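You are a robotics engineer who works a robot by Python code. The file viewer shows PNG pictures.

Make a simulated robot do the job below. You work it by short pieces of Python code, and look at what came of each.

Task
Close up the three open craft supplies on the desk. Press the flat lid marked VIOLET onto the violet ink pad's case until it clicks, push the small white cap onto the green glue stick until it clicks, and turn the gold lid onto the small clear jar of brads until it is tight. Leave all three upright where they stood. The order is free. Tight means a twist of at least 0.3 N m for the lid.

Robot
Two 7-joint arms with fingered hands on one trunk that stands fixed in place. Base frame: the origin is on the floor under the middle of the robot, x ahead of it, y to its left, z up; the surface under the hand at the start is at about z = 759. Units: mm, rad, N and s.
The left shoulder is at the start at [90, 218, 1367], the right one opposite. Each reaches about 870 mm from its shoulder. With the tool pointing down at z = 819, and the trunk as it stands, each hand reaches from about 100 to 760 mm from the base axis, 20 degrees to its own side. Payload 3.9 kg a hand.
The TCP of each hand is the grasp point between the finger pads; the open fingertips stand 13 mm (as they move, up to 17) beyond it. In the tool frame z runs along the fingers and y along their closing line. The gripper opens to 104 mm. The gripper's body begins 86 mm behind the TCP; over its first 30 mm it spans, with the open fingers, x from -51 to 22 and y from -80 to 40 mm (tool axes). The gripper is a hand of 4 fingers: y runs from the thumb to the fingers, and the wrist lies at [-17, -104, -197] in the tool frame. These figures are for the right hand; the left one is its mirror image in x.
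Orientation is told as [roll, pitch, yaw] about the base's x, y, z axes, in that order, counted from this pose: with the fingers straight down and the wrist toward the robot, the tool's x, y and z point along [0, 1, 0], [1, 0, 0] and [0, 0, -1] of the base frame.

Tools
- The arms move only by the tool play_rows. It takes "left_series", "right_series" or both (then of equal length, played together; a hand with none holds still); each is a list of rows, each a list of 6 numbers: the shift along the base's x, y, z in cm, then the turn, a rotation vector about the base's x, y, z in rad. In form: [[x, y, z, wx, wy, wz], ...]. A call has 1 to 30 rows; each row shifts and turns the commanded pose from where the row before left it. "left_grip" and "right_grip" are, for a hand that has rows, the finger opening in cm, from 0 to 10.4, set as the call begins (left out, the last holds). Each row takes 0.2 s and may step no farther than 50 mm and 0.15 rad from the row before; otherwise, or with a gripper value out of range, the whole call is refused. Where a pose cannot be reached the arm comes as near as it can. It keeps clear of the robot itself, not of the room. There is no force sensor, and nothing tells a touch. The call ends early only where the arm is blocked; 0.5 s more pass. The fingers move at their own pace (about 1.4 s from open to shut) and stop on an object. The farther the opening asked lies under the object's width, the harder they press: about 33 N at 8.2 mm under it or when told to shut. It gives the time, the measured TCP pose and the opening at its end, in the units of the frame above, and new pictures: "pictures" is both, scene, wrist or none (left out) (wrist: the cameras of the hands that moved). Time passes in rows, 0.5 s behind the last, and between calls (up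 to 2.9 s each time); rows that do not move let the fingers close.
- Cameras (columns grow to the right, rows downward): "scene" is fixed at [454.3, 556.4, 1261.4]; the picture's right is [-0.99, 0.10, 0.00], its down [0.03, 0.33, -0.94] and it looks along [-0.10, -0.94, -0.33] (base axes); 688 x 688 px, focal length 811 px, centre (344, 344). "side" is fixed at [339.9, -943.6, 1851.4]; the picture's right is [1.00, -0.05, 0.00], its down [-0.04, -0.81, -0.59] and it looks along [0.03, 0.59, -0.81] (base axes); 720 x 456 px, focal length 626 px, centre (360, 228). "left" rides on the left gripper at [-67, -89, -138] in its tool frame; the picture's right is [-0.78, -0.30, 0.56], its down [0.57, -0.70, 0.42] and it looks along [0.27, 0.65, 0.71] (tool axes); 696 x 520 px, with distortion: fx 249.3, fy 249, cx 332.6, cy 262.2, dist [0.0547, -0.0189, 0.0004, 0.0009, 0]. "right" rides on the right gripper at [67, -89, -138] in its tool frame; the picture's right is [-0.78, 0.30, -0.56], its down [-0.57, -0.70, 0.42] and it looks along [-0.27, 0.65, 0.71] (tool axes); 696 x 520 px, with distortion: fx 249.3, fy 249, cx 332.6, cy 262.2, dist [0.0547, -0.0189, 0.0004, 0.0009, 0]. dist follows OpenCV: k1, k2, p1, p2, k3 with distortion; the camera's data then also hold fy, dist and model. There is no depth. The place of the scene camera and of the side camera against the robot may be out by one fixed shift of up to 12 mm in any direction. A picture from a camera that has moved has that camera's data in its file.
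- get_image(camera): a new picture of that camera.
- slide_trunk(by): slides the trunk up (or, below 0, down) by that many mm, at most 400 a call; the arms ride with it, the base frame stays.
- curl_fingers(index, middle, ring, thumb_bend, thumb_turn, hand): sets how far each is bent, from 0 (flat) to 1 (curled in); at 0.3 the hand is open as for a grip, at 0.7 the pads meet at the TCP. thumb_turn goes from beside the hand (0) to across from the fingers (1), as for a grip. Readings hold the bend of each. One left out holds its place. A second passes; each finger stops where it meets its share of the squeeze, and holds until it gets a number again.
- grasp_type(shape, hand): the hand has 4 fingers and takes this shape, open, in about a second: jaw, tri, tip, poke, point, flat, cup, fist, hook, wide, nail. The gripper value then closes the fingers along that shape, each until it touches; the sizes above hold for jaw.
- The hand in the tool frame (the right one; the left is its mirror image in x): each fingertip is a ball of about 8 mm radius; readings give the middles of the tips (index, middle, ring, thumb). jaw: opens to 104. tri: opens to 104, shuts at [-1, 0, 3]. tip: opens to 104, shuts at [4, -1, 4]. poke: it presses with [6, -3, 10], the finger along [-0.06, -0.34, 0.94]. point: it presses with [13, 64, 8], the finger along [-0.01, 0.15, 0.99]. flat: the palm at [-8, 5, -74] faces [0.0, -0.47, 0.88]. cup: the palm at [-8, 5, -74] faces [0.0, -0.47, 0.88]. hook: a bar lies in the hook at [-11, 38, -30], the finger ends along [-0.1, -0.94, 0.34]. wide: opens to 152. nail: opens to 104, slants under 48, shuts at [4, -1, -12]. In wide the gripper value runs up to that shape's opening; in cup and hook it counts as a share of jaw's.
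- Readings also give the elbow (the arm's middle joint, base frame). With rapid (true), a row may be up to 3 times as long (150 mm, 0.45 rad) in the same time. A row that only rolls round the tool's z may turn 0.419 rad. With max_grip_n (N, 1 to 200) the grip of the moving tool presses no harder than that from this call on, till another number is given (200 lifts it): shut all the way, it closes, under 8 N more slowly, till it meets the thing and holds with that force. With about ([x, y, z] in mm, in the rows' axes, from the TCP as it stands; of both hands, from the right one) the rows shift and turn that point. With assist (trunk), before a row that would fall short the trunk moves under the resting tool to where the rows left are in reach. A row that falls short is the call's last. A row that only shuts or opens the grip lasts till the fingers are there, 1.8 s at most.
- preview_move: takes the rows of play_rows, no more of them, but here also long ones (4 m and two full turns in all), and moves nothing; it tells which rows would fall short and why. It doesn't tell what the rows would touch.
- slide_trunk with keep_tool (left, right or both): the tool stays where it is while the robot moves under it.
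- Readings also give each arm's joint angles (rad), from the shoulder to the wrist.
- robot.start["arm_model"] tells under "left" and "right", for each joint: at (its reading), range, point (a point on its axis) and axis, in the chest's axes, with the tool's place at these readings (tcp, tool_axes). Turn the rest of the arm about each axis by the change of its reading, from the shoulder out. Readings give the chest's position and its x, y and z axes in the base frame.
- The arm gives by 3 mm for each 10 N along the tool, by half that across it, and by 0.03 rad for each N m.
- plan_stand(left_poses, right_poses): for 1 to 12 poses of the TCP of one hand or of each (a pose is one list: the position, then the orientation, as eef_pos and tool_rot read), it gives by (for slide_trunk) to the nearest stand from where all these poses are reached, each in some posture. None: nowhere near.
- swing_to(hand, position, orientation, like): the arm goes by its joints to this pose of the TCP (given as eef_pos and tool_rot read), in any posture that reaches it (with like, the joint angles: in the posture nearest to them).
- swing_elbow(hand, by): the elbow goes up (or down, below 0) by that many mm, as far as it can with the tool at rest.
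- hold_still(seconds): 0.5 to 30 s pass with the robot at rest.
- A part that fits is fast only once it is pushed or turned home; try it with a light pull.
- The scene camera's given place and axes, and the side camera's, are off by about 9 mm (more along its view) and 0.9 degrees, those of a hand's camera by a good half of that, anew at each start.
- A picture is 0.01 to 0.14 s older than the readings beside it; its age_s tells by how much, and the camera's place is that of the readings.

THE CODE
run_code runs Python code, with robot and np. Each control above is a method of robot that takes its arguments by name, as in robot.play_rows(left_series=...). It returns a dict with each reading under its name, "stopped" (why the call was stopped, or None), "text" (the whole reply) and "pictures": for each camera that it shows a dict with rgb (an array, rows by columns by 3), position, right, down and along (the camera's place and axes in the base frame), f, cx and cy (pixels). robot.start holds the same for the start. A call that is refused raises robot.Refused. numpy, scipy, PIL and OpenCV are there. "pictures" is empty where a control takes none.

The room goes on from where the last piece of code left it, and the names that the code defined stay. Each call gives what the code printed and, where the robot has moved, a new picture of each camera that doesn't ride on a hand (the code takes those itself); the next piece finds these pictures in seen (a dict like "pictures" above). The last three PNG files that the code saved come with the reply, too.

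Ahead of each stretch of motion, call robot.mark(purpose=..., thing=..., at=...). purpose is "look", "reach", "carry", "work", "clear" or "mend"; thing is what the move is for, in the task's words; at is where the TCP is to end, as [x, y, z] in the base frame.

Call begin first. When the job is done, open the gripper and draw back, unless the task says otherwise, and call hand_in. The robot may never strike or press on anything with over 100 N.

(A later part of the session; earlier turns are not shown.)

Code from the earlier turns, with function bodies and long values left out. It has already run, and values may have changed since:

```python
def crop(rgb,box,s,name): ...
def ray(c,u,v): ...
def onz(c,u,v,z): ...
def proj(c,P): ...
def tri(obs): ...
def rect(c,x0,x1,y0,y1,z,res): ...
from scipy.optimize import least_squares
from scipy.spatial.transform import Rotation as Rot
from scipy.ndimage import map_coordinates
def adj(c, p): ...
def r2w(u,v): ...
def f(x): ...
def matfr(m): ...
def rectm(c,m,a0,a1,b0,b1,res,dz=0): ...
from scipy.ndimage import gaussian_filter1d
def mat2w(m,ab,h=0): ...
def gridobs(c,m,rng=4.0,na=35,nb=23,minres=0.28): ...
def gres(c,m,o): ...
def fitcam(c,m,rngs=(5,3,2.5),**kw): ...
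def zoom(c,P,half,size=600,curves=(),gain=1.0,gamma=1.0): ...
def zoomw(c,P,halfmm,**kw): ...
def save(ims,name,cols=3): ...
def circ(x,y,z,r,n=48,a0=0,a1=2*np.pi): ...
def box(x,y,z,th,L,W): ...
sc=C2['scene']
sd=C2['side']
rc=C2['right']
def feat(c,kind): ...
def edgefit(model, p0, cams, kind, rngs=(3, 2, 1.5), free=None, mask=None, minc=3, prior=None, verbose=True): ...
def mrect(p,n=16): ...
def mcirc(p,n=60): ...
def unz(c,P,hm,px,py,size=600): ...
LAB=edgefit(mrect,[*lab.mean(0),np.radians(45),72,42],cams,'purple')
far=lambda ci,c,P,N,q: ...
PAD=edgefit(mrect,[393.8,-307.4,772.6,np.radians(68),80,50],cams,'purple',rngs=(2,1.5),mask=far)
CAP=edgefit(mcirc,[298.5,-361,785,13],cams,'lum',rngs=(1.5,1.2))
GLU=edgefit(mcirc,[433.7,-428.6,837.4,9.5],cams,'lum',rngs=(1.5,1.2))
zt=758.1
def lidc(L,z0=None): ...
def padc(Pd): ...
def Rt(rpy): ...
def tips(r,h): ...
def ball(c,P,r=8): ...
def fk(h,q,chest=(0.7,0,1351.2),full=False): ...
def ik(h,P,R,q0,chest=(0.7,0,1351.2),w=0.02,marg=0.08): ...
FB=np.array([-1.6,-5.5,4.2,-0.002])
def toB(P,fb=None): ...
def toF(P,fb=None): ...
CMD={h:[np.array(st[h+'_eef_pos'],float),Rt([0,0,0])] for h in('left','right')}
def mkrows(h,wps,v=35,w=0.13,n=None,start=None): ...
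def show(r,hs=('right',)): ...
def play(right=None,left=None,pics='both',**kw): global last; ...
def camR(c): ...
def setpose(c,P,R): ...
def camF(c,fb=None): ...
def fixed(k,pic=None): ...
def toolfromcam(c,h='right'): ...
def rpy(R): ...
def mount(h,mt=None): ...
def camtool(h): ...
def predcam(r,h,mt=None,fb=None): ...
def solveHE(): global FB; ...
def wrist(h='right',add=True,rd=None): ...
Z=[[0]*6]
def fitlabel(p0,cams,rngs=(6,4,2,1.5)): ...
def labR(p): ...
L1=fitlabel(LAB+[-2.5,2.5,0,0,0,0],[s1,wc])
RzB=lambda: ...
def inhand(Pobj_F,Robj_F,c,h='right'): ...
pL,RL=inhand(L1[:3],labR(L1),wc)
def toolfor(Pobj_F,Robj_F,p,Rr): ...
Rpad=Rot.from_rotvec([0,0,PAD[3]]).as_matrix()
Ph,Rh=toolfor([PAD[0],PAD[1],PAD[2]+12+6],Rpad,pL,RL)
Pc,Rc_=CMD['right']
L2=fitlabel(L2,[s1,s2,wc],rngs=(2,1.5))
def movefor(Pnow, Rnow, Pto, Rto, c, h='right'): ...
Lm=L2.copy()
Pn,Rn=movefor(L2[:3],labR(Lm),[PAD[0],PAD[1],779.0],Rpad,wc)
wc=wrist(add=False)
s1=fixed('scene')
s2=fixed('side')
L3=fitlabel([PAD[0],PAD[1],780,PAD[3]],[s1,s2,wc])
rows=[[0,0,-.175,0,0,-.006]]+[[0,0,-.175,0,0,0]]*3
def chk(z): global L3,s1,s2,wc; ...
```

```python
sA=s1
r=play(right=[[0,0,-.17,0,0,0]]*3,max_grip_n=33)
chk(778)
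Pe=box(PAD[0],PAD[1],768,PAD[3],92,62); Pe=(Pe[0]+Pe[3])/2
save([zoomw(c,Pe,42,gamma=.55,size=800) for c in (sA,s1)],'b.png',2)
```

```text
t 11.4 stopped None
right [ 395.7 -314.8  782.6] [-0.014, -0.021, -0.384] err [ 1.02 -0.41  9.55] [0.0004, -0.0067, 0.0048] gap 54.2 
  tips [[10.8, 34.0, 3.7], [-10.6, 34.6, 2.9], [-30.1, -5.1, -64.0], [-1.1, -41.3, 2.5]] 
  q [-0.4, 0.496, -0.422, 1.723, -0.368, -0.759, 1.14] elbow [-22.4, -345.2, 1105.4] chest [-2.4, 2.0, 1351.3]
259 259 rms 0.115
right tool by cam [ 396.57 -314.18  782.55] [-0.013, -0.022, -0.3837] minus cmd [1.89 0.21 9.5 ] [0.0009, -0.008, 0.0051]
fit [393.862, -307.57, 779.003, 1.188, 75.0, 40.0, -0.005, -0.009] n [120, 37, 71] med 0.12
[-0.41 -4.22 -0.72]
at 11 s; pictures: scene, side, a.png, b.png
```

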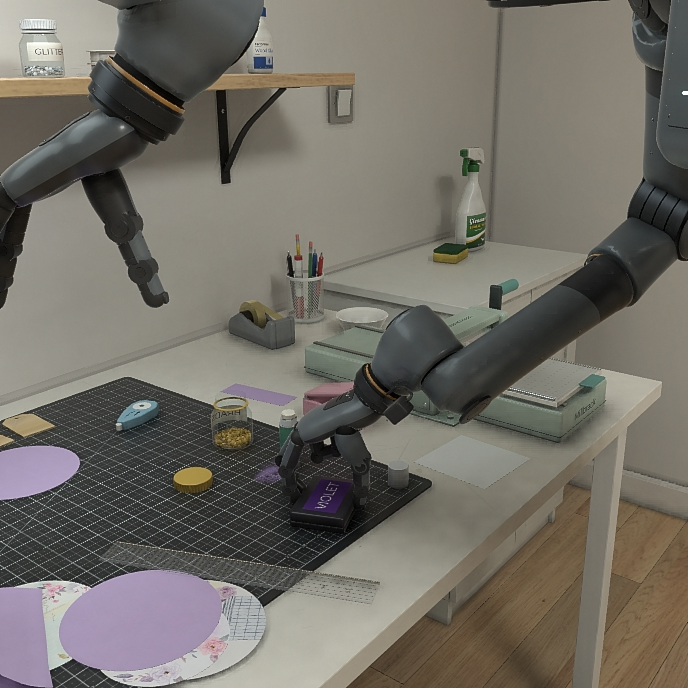

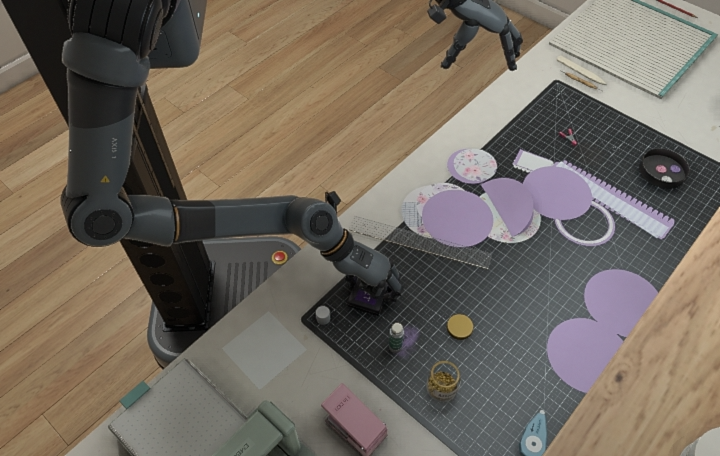

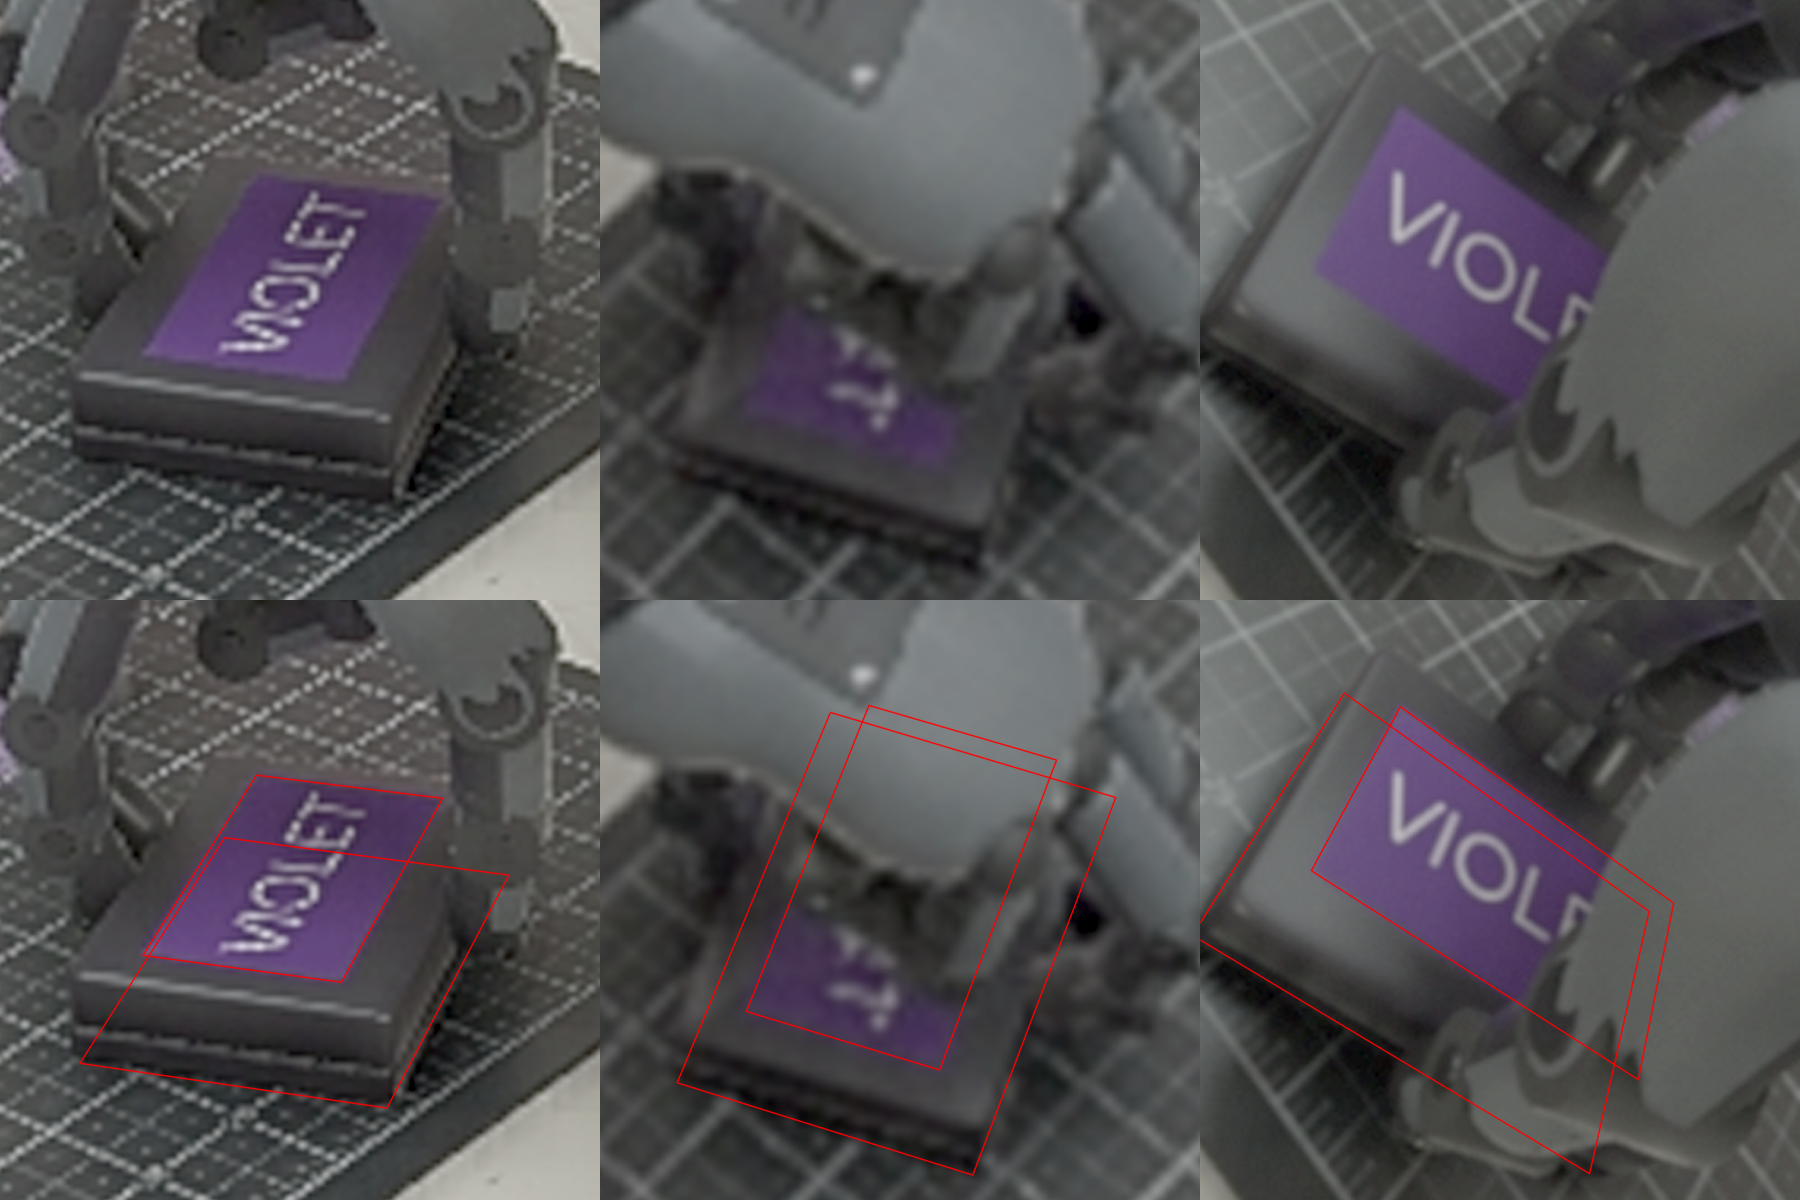

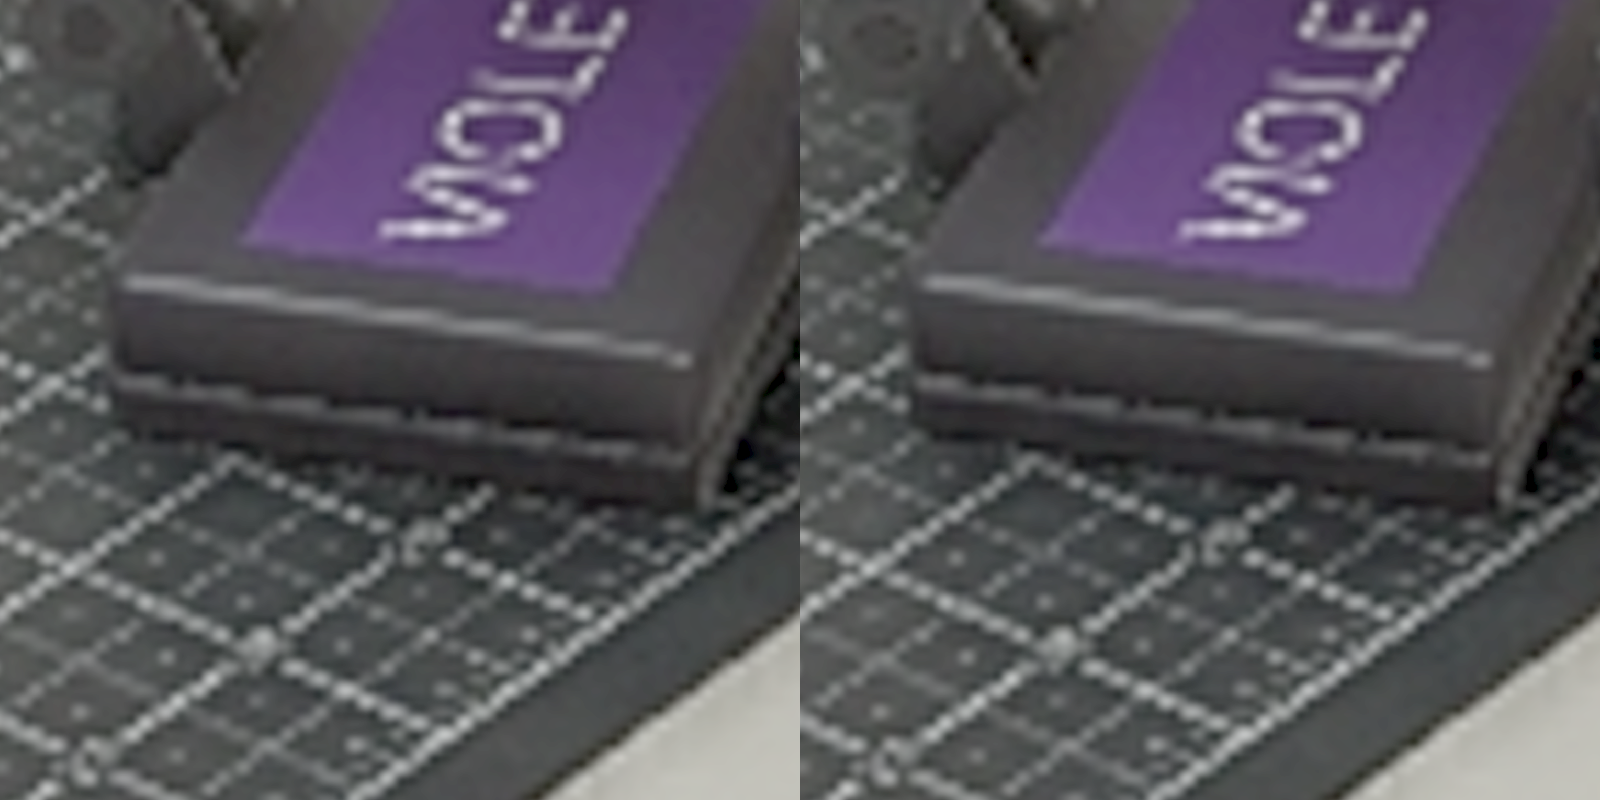

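```python
robot.mark(purpose='work',thing='flat lid marked VIOLET',at=(CMD['right'][0]+[0,0,15]).round(1).tolist())
sA=s1
r=play(right=[[0,0,.5,0,0,0],[0,0,.5,0,0,0],[0,0,.3,0,0,0],[0,0,.2,0,0,0]])
chk(783)
save([zoomw(c,Pe,42,gamma=.55,size=800) for c in (sA,s1)],'b.png',2)
```

```text
t 12.6 stopped None
right [ 393.  -314.1  789.7] [-0.016, -0.015, -0.387] err [-1.68  0.29  1.65] [0.0008, -0.0004, 0.0017] gap 53.8 
  tips [[10.8, 34.0, 3.7], [-11.0, 34.9, 4.1], [-30.1, -5.1, -64.0], [-1.1, -40.6, 3.1]] 
  q [-0.414, 0.504, -0.421, 1.758, -0.358, -0.784, 1.127] elbow [-25.5, -349.4, 1107.1] chest [0.5, -0.7, 1352.2]
263 262 rms 0.118
right tool by cam [ 394.83 -314.34  788.3 ] [-0.0146, -0.0151, -0.3856] minus cmd [0.15 0.05 0.25] [0.0021, -0.001, 0.0032]
fit [392.212, -307.97, 782.911, 1.194, 75.0, 40.0, -0.006, -0.008] n [120, 42, 72] med 0.1
[-0.57 -4.08  1.16]
at 13 s; pictures: scene, side, a.png, b.png
```

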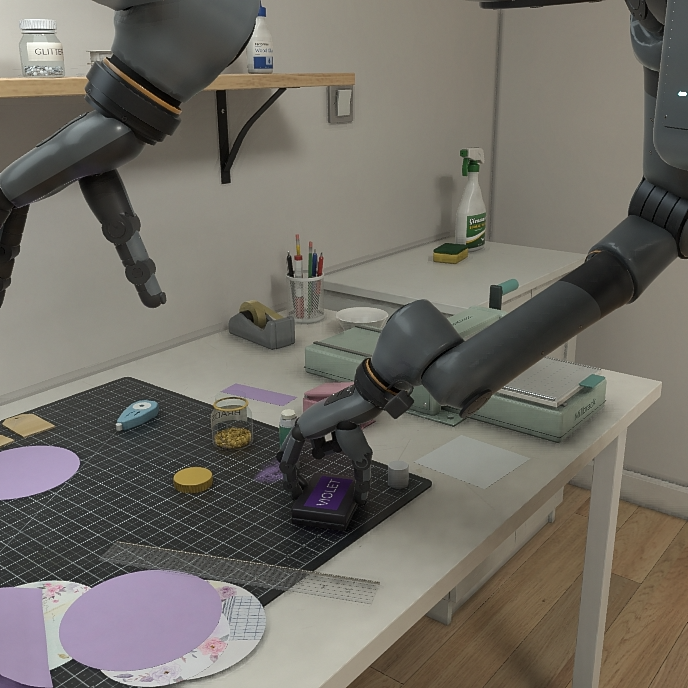

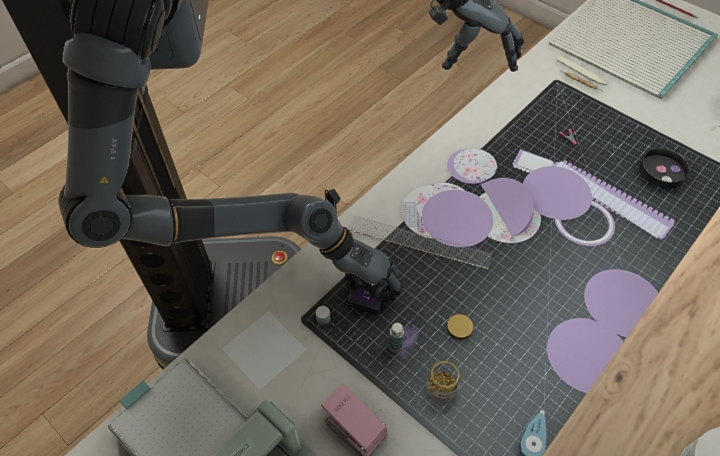

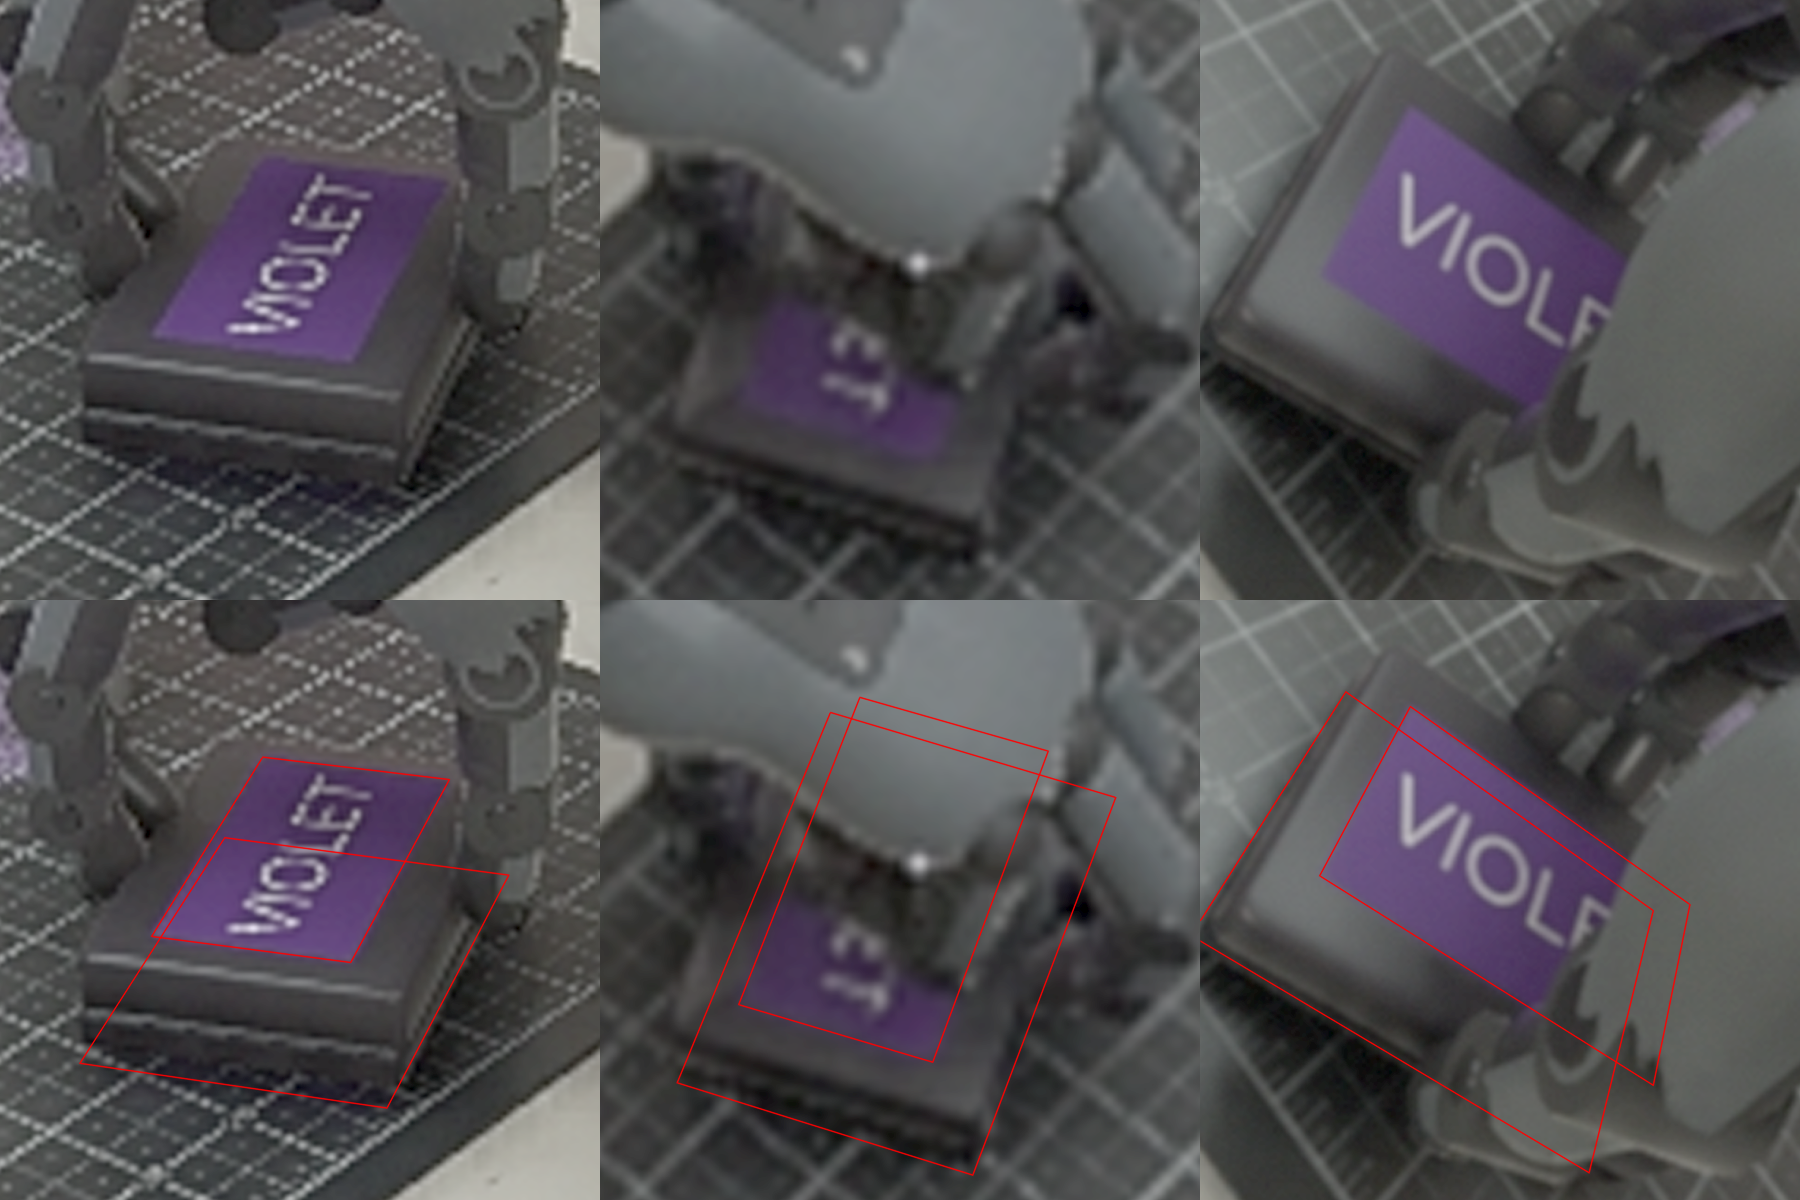

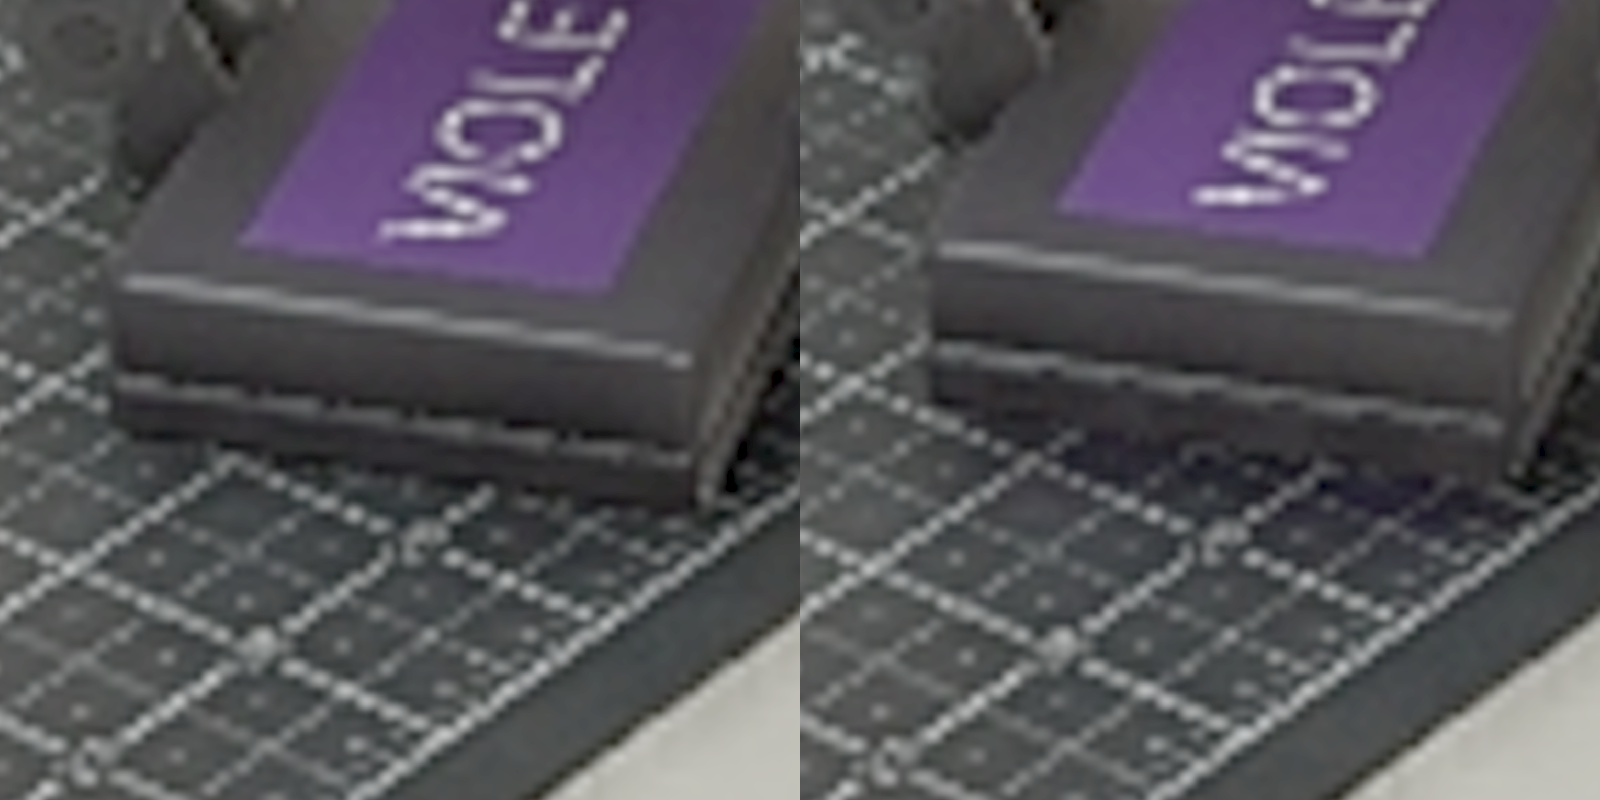

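```python
robot.mark(purpose='carry',thing="violet ink pad's case",at=(CMD['right'][0]+[1,0,-4.5]).round(1).tolist())
r=play(right=[[.05,0,-.27,0,0,-.004],[.05,0,-.18,0,0,-.003]],pics='none')
yawC=0.0; RC=Rt([0,0,yawC])
PC=toB(CAP[:3]); G2=np.r_[PC[:2],783.0]-RC@[-0.7,1.4,0]; print(PC,G2)
Pc,Rc_=CMD['right']
robot.mark(purpose='clear',thing="violet ink pad's case",at=(Pc+[0,0,35]).round(1).tolist())
r=play(right=Z,right_grip=7.6,pics='none')
robot.mark(purpose='reach',thing='small white cap',at=G2.round(1).tolist())
rows=mkrows('right',[(Pc+[0,0,18],Rc_),(np.r_[Pc[:2]*.75+G2[:2]*.25,826],Rt([0,0,-.28])),(np.r_[G2[:2],822],RC)],v=24)
print(np.cumsum(rows,0)[:,:3]*10)
r=play(right=rows)
wc=wrist(); s1=fixed('scene'); s2=fixed('side')
LF=fitlabel([PAD[0],PAD[1],779,PAD[3]],[s1,s2,wc])
CAP2=edgefit(mcirc,CAP,[s1,wc],'lum',rngs=(1.5,1.2))
save([zoomw(c,CAP[:3]+[20,0,10],70,gamma=.6,curves=[circ(*CAP)]) for c in (s1,s2,wc)],'a.png')
```

```text
t 13.2 stopped None
right [ 395.3 -313.3  785.8] [-0.014, -0.015, -0.394] err [-0.38  1.09  2.25] [0.0027, -0.0012, 0.0018] gap 53.9 
  tips [[10.8, 34.0, 3.7], [-11.0, 34.9, 4.1], [-30.1, -5.1, -64.0], [-1.1, -40.6, 3.1]] 
  q [-0.405, 0.49, -0.421, 1.738, -0.368, -0.78, 1.138] elbow [-24.1, -346.5, 1104.9] chest [0.5, -0.6, 1352.2]
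[ 296.5  -367.69  789.04] [ 295.1  -366.99  783.  ]
t 14.7 stopped None
right [ 395.1 -313.4  784.3] [-0.014, -0.014, -0.394] err [-0.58  0.99  0.75] [0.0031, -0.0002, 0.0018] gap 74.7 
  tips [[11.7, 45.1, 3.5], [-10.7, 45.0, 3.4], [-29.8, -6.4, -54.6], [0.0, -47.3, 2.7]] 
  q [-0.405, 0.49, -0.421, 1.737, -0.368, -0.778, 1.138] elbow [-24.1, -346.5, 1104.9] chest [0.6, -0.8, 1352.2]
[[   0.      0.      9.41]
 [  -0.61   -0.32   21.53]
 [ -12.2    -6.38   36.73]
 [ -29.43  -15.39   42.45]
 [ -47.92  -25.06   42.27]
 [ -67.78  -35.45   41.48]
 [ -86.38  -45.18   40.04]
 [-100.58  -52.6    38.45]]
t 16.8 stopped None
right [ 293.3 -366.3  822.2] [0.003, -0.005, -0.001] err [-1.8   0.69  0.2 ] [0.003, -0.005, -0.001] gap 73.6 
  tips [[11.7, 45.1, 3.5], [-10.7, 45.0, 3.4], [-29.8, -6.4, -54.6], [-0.2, -47.0, 3.2]] 
  q [-0.77, 0.895, -0.318, 1.974, -0.129, -0.379, 0.915] elbow [-97.6, -426.8, 1214.6] chest [0.5, -1.0, 1352.3]
150 150 rms 0.105
FB [-1.3045, -5.5523, 4.1762, -0.0027] mnt [2.1402, 1.5404, -5.4891, 0.0004, 0.0015, 0.0017] cost 25.8 102
right tool by cam [ 293.64 -366.2   822.47] [0.0033, -0.0031, -0.0022] minus cmd [-1.46  0.8   0.47] [0.0033, -0.0031, -0.0022]
fit [393.134, -306.738, 779.584, 1.19, 75.0, 40.0, -0.003, -0.006] n [120, 120, 120] med 0.12
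fit [298.435, -362.789, 784.244, 13.194] n [26, 58] med 0.18
at 17 s; pictures: scene, side, a.png
```

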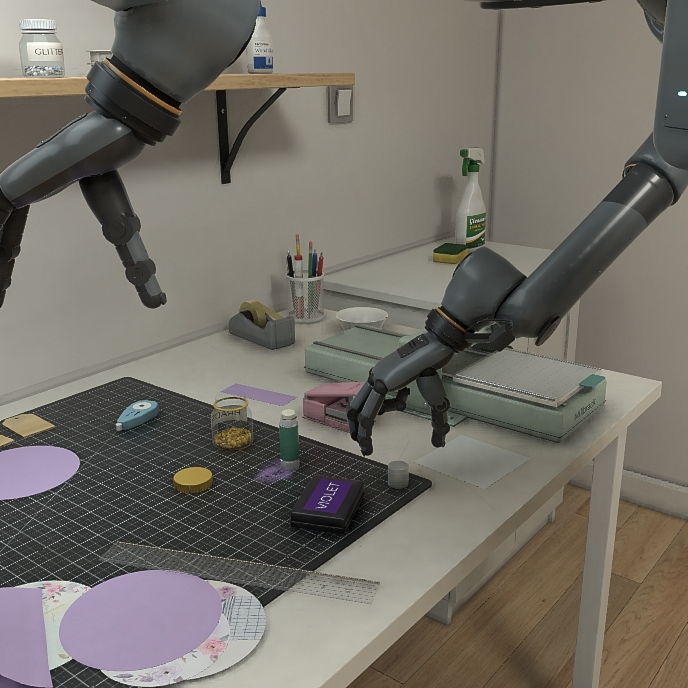

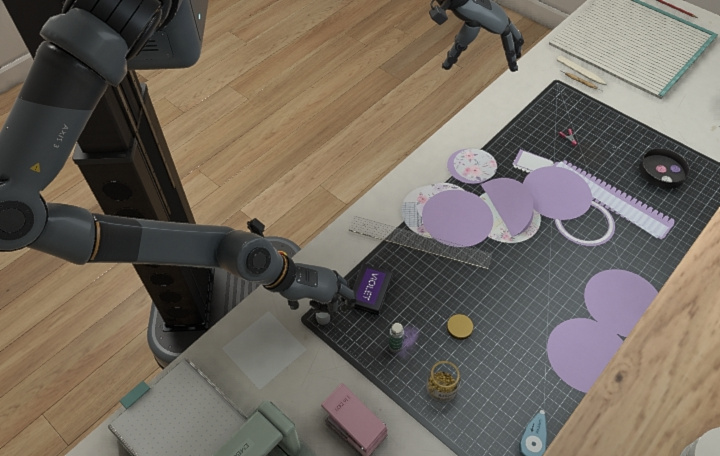

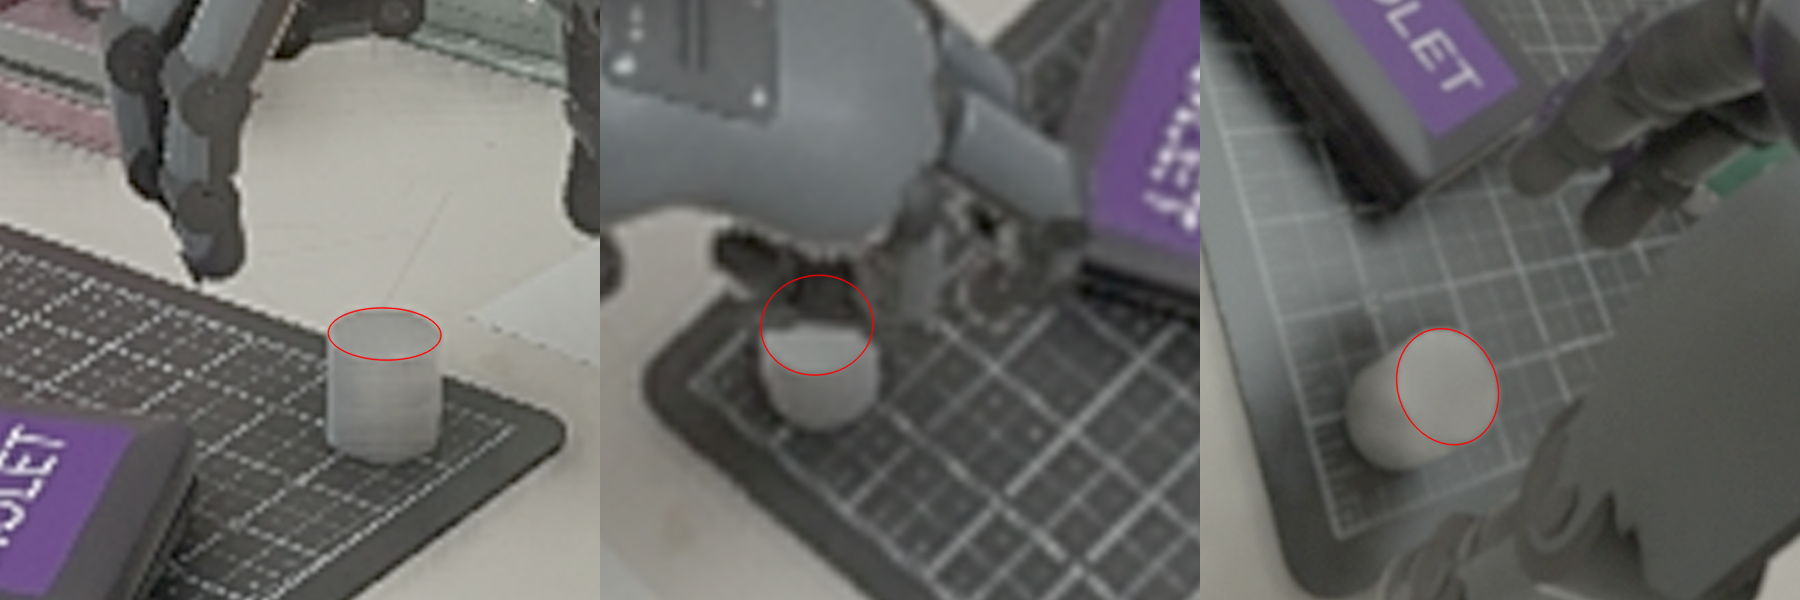

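```python
PC=toB([298.2,-362.7,784.6]); G2=np.r_[PC[:2],783.0]-RC@[-0.7,1.2,0]
G2c=G2+[1.0,-0.5,-0.3]
rows=mkrows('right',[(G2c,RC)],v=11)
r=play(right=rows,right_grip=4.2,max_grip_n=14)
wc=wrist(); s1=fixed('scene')
P,R=toolfromcam(wc); print('cap in tool',R.T@(PC-P))
save([zoomw(c,CAP[:3],45,gamma=.6,curves=[circ(*CAP)],size=700) for c in (s1,wc)],'a.png',2)
```

```text
t 18.3 stopped None
right [ 295.3 -369.7  783.9] [0.003, -0.003, -0.003] err [-1.31 -1.79  1.2 ] [0.003, -0.003, -0.003] gap 40.0 
  tips [[9.1, 27.9, 3.9], [-11.2, 28.0, 4.2], [-30.1, -7.0, -54.7], [-0.2, -27.6, 3.4]] 
  q [-0.689, 0.805, -0.361, 1.826, -0.157, -0.323, 0.88] elbow [-85.8, -411.3, 1187.9] chest [0.3, -0.7, 1352.3]
134 134 rms 0.097
FB [-1.0005, -5.7154, 4.1761, -0.0019] mnt [2.1511, 1.3615, -5.289, 0.0007, 0.0011, 0.0011] cost 31.0 114
right tool by cam [ 295.61 -367.88  783.13] [0.0031, -0.0019, -0.0028] minus cmd [-1.    0.03  0.43] [0.0031, -0.0019, -0.0028]
cap in tool [-0.21  1.21 -5.64]
at 18 s; pictures: scene, side, a.png
```

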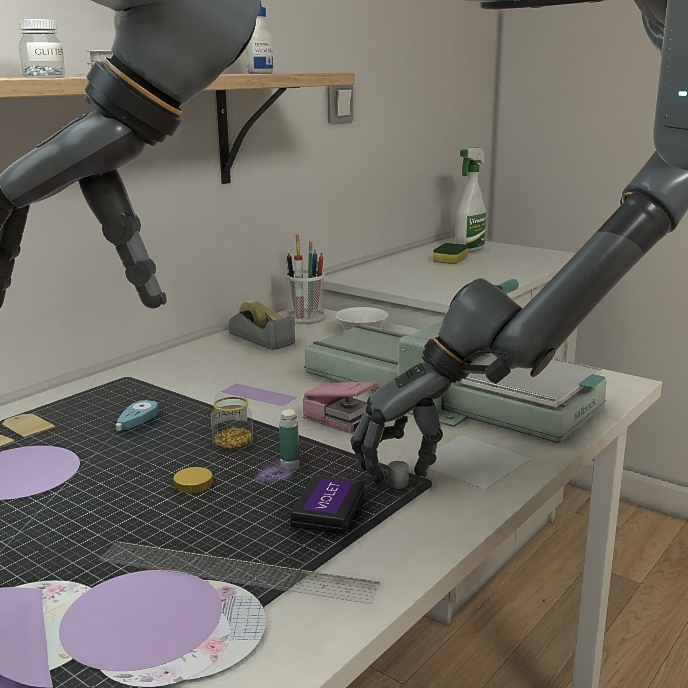

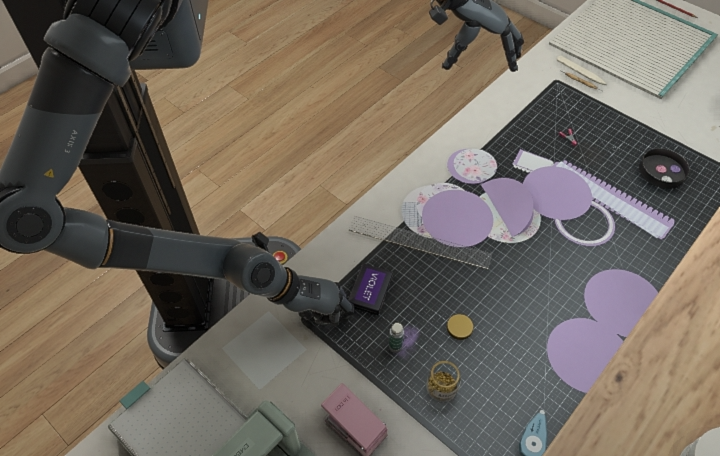

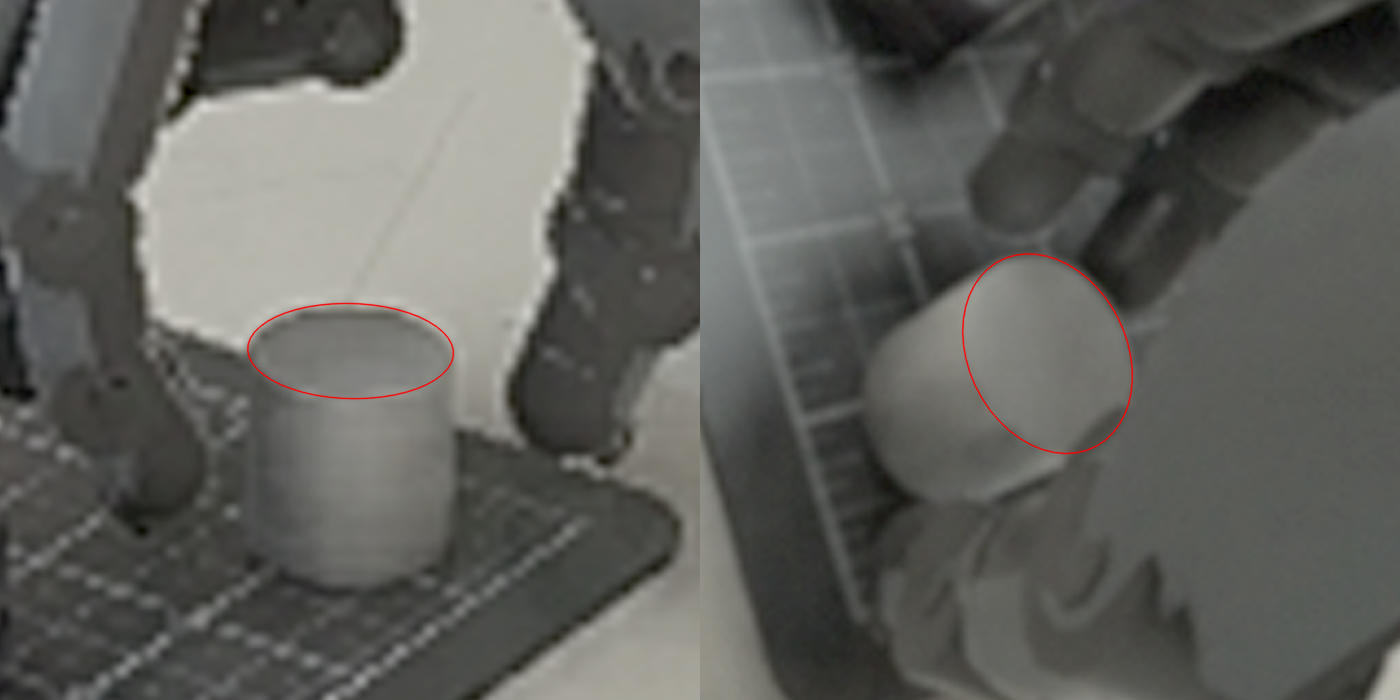

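```python
def cylcurves(p,c,r,h,parts='stb',n=14,rt=None,trim=.12):
    top=np.array(p[:3]); R=Rot.from_rotvec([p[3],p[4],0]).as_matrix(); a=R[:,2]
    v=c['position']-top; d=v-(v@a)*a; D=np.linalg.norm(d); e1=d/D; e2=np.cross(a,e1); ph=np.arccos(r/D)
    out=[]; rt=r if rt is None else rt
    def arc(cen,t,rr):
        N=np.cos(t)[:,None]*e1+np.sin(t)[:,None]*e2; return cen+rr*N,N,np.cross(a,N)
    if 's' in parts:
        for s in(1,-1):
            N=np.cos(ph)*e1+s*np.sin(ph)*e2; t=np.linspace(trim,1-trim,n)[:,None]
            out.append((top+r*N-a*h*t,np.tile(N,(n,1)),np.tile(a,(n,1))))
    if 't' in parts: out.append(arc(top,np.linspace(ph+.15,2*np.pi-ph-.15,2*n),rt))
    if 'n' in parts: out.append(arc(top,np.linspace(-ph+.15,ph-.15,2*n),rt))
    if 'b' in parts: out.append(arc(top-a*h,np.linspace(-ph+.15,ph-.15,2*n),r))
    return out
def cylfit(p0,cams,r,h,kind='lum',parts='stb',rngs=(3,2,1.5),free=(0,1,2,3,4),minc=3,pol=0,rt=None,tiltsig=None,verbose=True):
    p=np.array(p0,float); free=list(free)
    def mdl(p,c,pt): 
        o=cylcurves(p,c,r,h,pt,rt=rt); return [np.vstack([x[i] for x in o]) for i in range(3)]
    for rng in rngs:
        O=[]
        for ci,c in enumerate(cams):
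            pt=parts[ci] if isinstance(parts,list) else parts
            P,N,T=mdl(p,c,pt); F=feat(c,kind)
            q=proj(c,P); t=proj(c,P+T*.5)-q; t/=np.linalg.norm(t,axis=1)[:,None]
            n=np.stack([-t[:,1],t[:,0]],1); n*=np.sign(((proj(c,P+N*.5)-q)*n).sum(1))[:,None]
            ts=np.arange(-rng-1,rng+1.01,.2); uv=q[:,None]+ts[None,:,None]*n[:,None]
            I=map_coordinates(F,[uv[...,1],uv[...,0]],order=3,mode='nearest')
            D=-gaussian_filter1d(I,2.5,axis=1,order=1,mode='nearest')*5
            if pol==0: D=abs(D)
            k=5+np.argmax(D[:,5:-5],1); ii=np.arange(len(k)); a,b,cc=D[ii,k-1],D[ii,k],D[ii,k+1]
            ok=(b>minc)&(b>=a)&(b>=cc); d=ts[k]+.1*(a-cc)/np.minimum(a-2*b+cc,-1e-6)
            O.append((c,pt,ok,(q+d[:,None]*n)[ok],n[ok]))
        def f(x):
            pp=p.copy(); pp[free]=x
            rr=[((proj(c,mdl(pp,c,pt)[0][ok])-u)*n).sum(1) for c,pt,ok,u,n in O if ok.any()]
            return np.concatenate(rr)
        s=least_squares(f,p[free],loss='cauchy',f_scale=.3,x_scale='jac'); p[free]=s.x
    if verbose: print('cyl',np.round(p,3).tolist(),'n',[int(o[2].sum()) for o in O],'med',np.median(abs(s.fun)).round(2))
    return p
def cyldraw(p,c,r,h,parts='stbn',rt=None): return [x[0] for x in cylcurves(p,c,r,h,parts,rt=rt,trim=0)]
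def cylR(p): return Rot.from_rotvec([p[3],p[4],0]).as_matrix()
s2=fixed('side')
c0=cylfit([298.2,-362.7,784.6,0,0],[s1,wc],13.2,26.5,rt=12.8)
cylfit([298.2,-362.7,784.6,0,0],[sc,sd,rc],13.2,26.5,rt=12.8)
r=play(right=Z,right_grip=0,max_grip_n=14)
wc=wrist(add=False); s1=fixed('scene'); s2=fixed('side')
c1=cylfit(c0,[s1,wc],13.2,26.5,rt=12.8)
save([zoomw(c,CAP[:3]-[0,0,10],35,gamma=.6,curves=cyldraw(c1,c,13.2,26.5,rt=12.8)) for c in (s1,s2,wc)],'a.png')
```

```text
cyl [298.258, -362.817, 784.759, -0.005, 0.006] n [76, 80] med 0.2
cyl [298.114, -362.599, 785.268, -0.018, 0.0] n [62, 84, 82] med 0.18
t 20.0 stopped None
right [ 295.2 -369.7  783.8] [0.003, -0.003, -0.003] err [-1.41 -1.79  1.1 ] [0.003, -0.003, -0.003] gap 17.6 
  tips [[7.7, 16.2, 3.9], [-10.9, 15.3, 3.8], [-30.7, -6.8, -59.2], [0.3, -19.2, 2.7]] 
  q [-0.689, 0.805, -0.361, 1.826, -0.155, -0.323, 0.88] elbow [-85.8, -411.3, 1187.9] chest [0.5, -0.8, 1352.3]
127 127 rms 0.093
right tool by cam [ 295.75 -367.77  783.02] [0.0027, -0.0014, -0.0036] minus cmd [-0.86  0.15  0.32] [0.0027, -0.0014, -0.0036]
cyl [297.149, -363.462, 785.311, -0.005, 0.024] n [75, 57] med 0.16
at 20 s; pictures: scene, side, a.png
```

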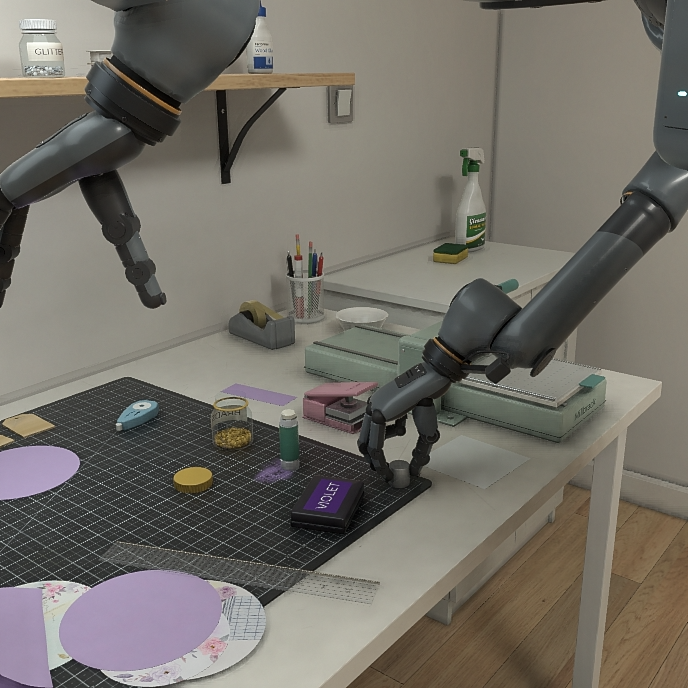

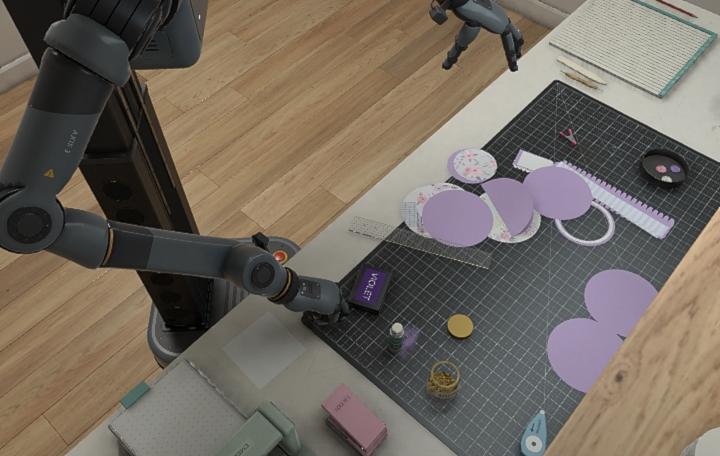

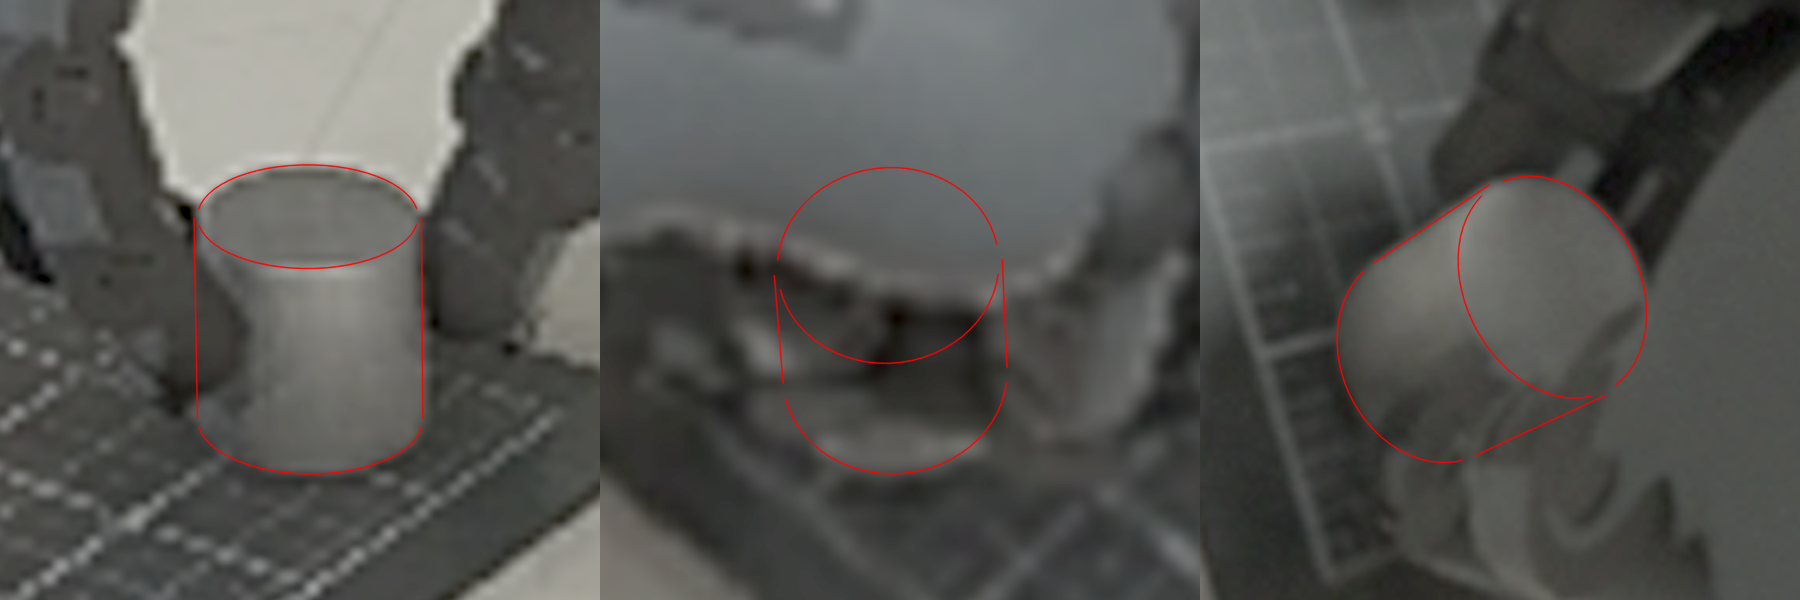

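```python
GL=cylfit([GLU[0],GLU[1],zt+63,0,0],[s1,s2],12.7,63,parts='s',free=(0,1)); 
GLU2=edgefit(mcirc,GLU,[s1,s2,wc],'lum',rngs=(1.5,1.2))
c1m=c1.copy(); c1m[3:]*=0.5
Pn,Rn=movefor(c1[:3],cylR(c1m),[GLU[0],GLU[1],GLU[2]+8+26.5],np.eye(3),wc); print(Pn,rpy(Rn))
Pc,Rc_=CMD['right']
robot.mark(purpose='carry',thing='small white cap',at=Pn.round(1).tolist())
rows=mkrows('right',[(np.r_[Pc[:2]*.97+Pn[:2]*.03,Pc[2]+28],Rc_),(np.r_[Pc[:2]*.45+Pn[:2]*.55,Pn[2]+6],Rn),(np.r_[Pc[:2]*.05+Pn[:2]*.95,Pn[2]+7],Rn),(Pn,Rn)],v=26)
print(np.cumsum(rows,0)[:,:3]*10)
r=play(right=rows,max_grip_n=25)
wc=wrist(); s1=fixed('scene'); s2=fixed('side')
c2=cylfit([GLU[0],GLU[1],GLU[2]+34.5,0,0],[s1,s2,wc],13.2,26.5,rt=12.8,parts=['stb','sb','stb'])
save([zoomw(c,GLU[:3]+[0,0,8],40,gamma=.6,curves=(cyldraw(c2,c,13.2,26.5,rt=12.8)+[circ(*GLU)])*k) for k in(0,1) for c in (s1,s2,wc)],'a.png')
```

```text
cyl [433.78, -425.7, 821.1, 0.0, 0.0] n [25, 27] med 0.5
fit [433.643, -429.054, 837.293, 9.539] n [60, 60, 34] med 0.25
[ 432.94 -433.8   868.92] [ 0.   -0.01 -0.  ]
[[  0.59  -0.28   9.58]
 [  2.76  -1.33  22.22]
 [  7.76  -3.75  37.43]
 [ 21.27 -10.28  56.97]
 [ 41.61 -20.11  76.53]
 [ 64.02 -30.94  89.82]
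 [ 84.25 -40.72  92.51]
 [105.34 -50.91  92.97]
 [122.28 -59.1   93.19]
 [131.84 -63.72  92.32]
 [136.33 -65.89  86.22]]
t 22.7 stopped None
right [ 431.5 -433.6  869.1] [0.003, -0.011, 0.005] err [-1.44  0.2   0.18] [0.0003, 0.0008, 0.005] gap 14.9 
  tips [[8.1, 15.0, 3.9], [-10.6, 14.8, 3.4], [-29.8, -5.0, -63.8], [-1.5, -17.1, 3.2]] 
  q [-0.333, 1.234, -0.456, 1.838, 0.356, -0.405, 0.878] elbow [31.0, -494.8, 1247.4] chest [0.8, -1.0, 1351.7]
349 349 rms 0.111
FB [-1.034, -5.7292, 4.1712, -0.0031] mnt [2.0225, 1.1305, -5.2648, 0.0001, 0.0015, 0.0019] cost 33.6 126
right tool by cam [ 432.34 -433.1   868.58] [0.0036, -0.0107, 0.0058] minus cmd [-0.6   0.7  -0.35] [0.0009, 0.0011, 0.0059]
cyl [433.946, -428.014, 870.778, -0.035, 0.012] n [73, 43, 66] med 0.26
at 23 s; pictures: scene, side, a.png
```

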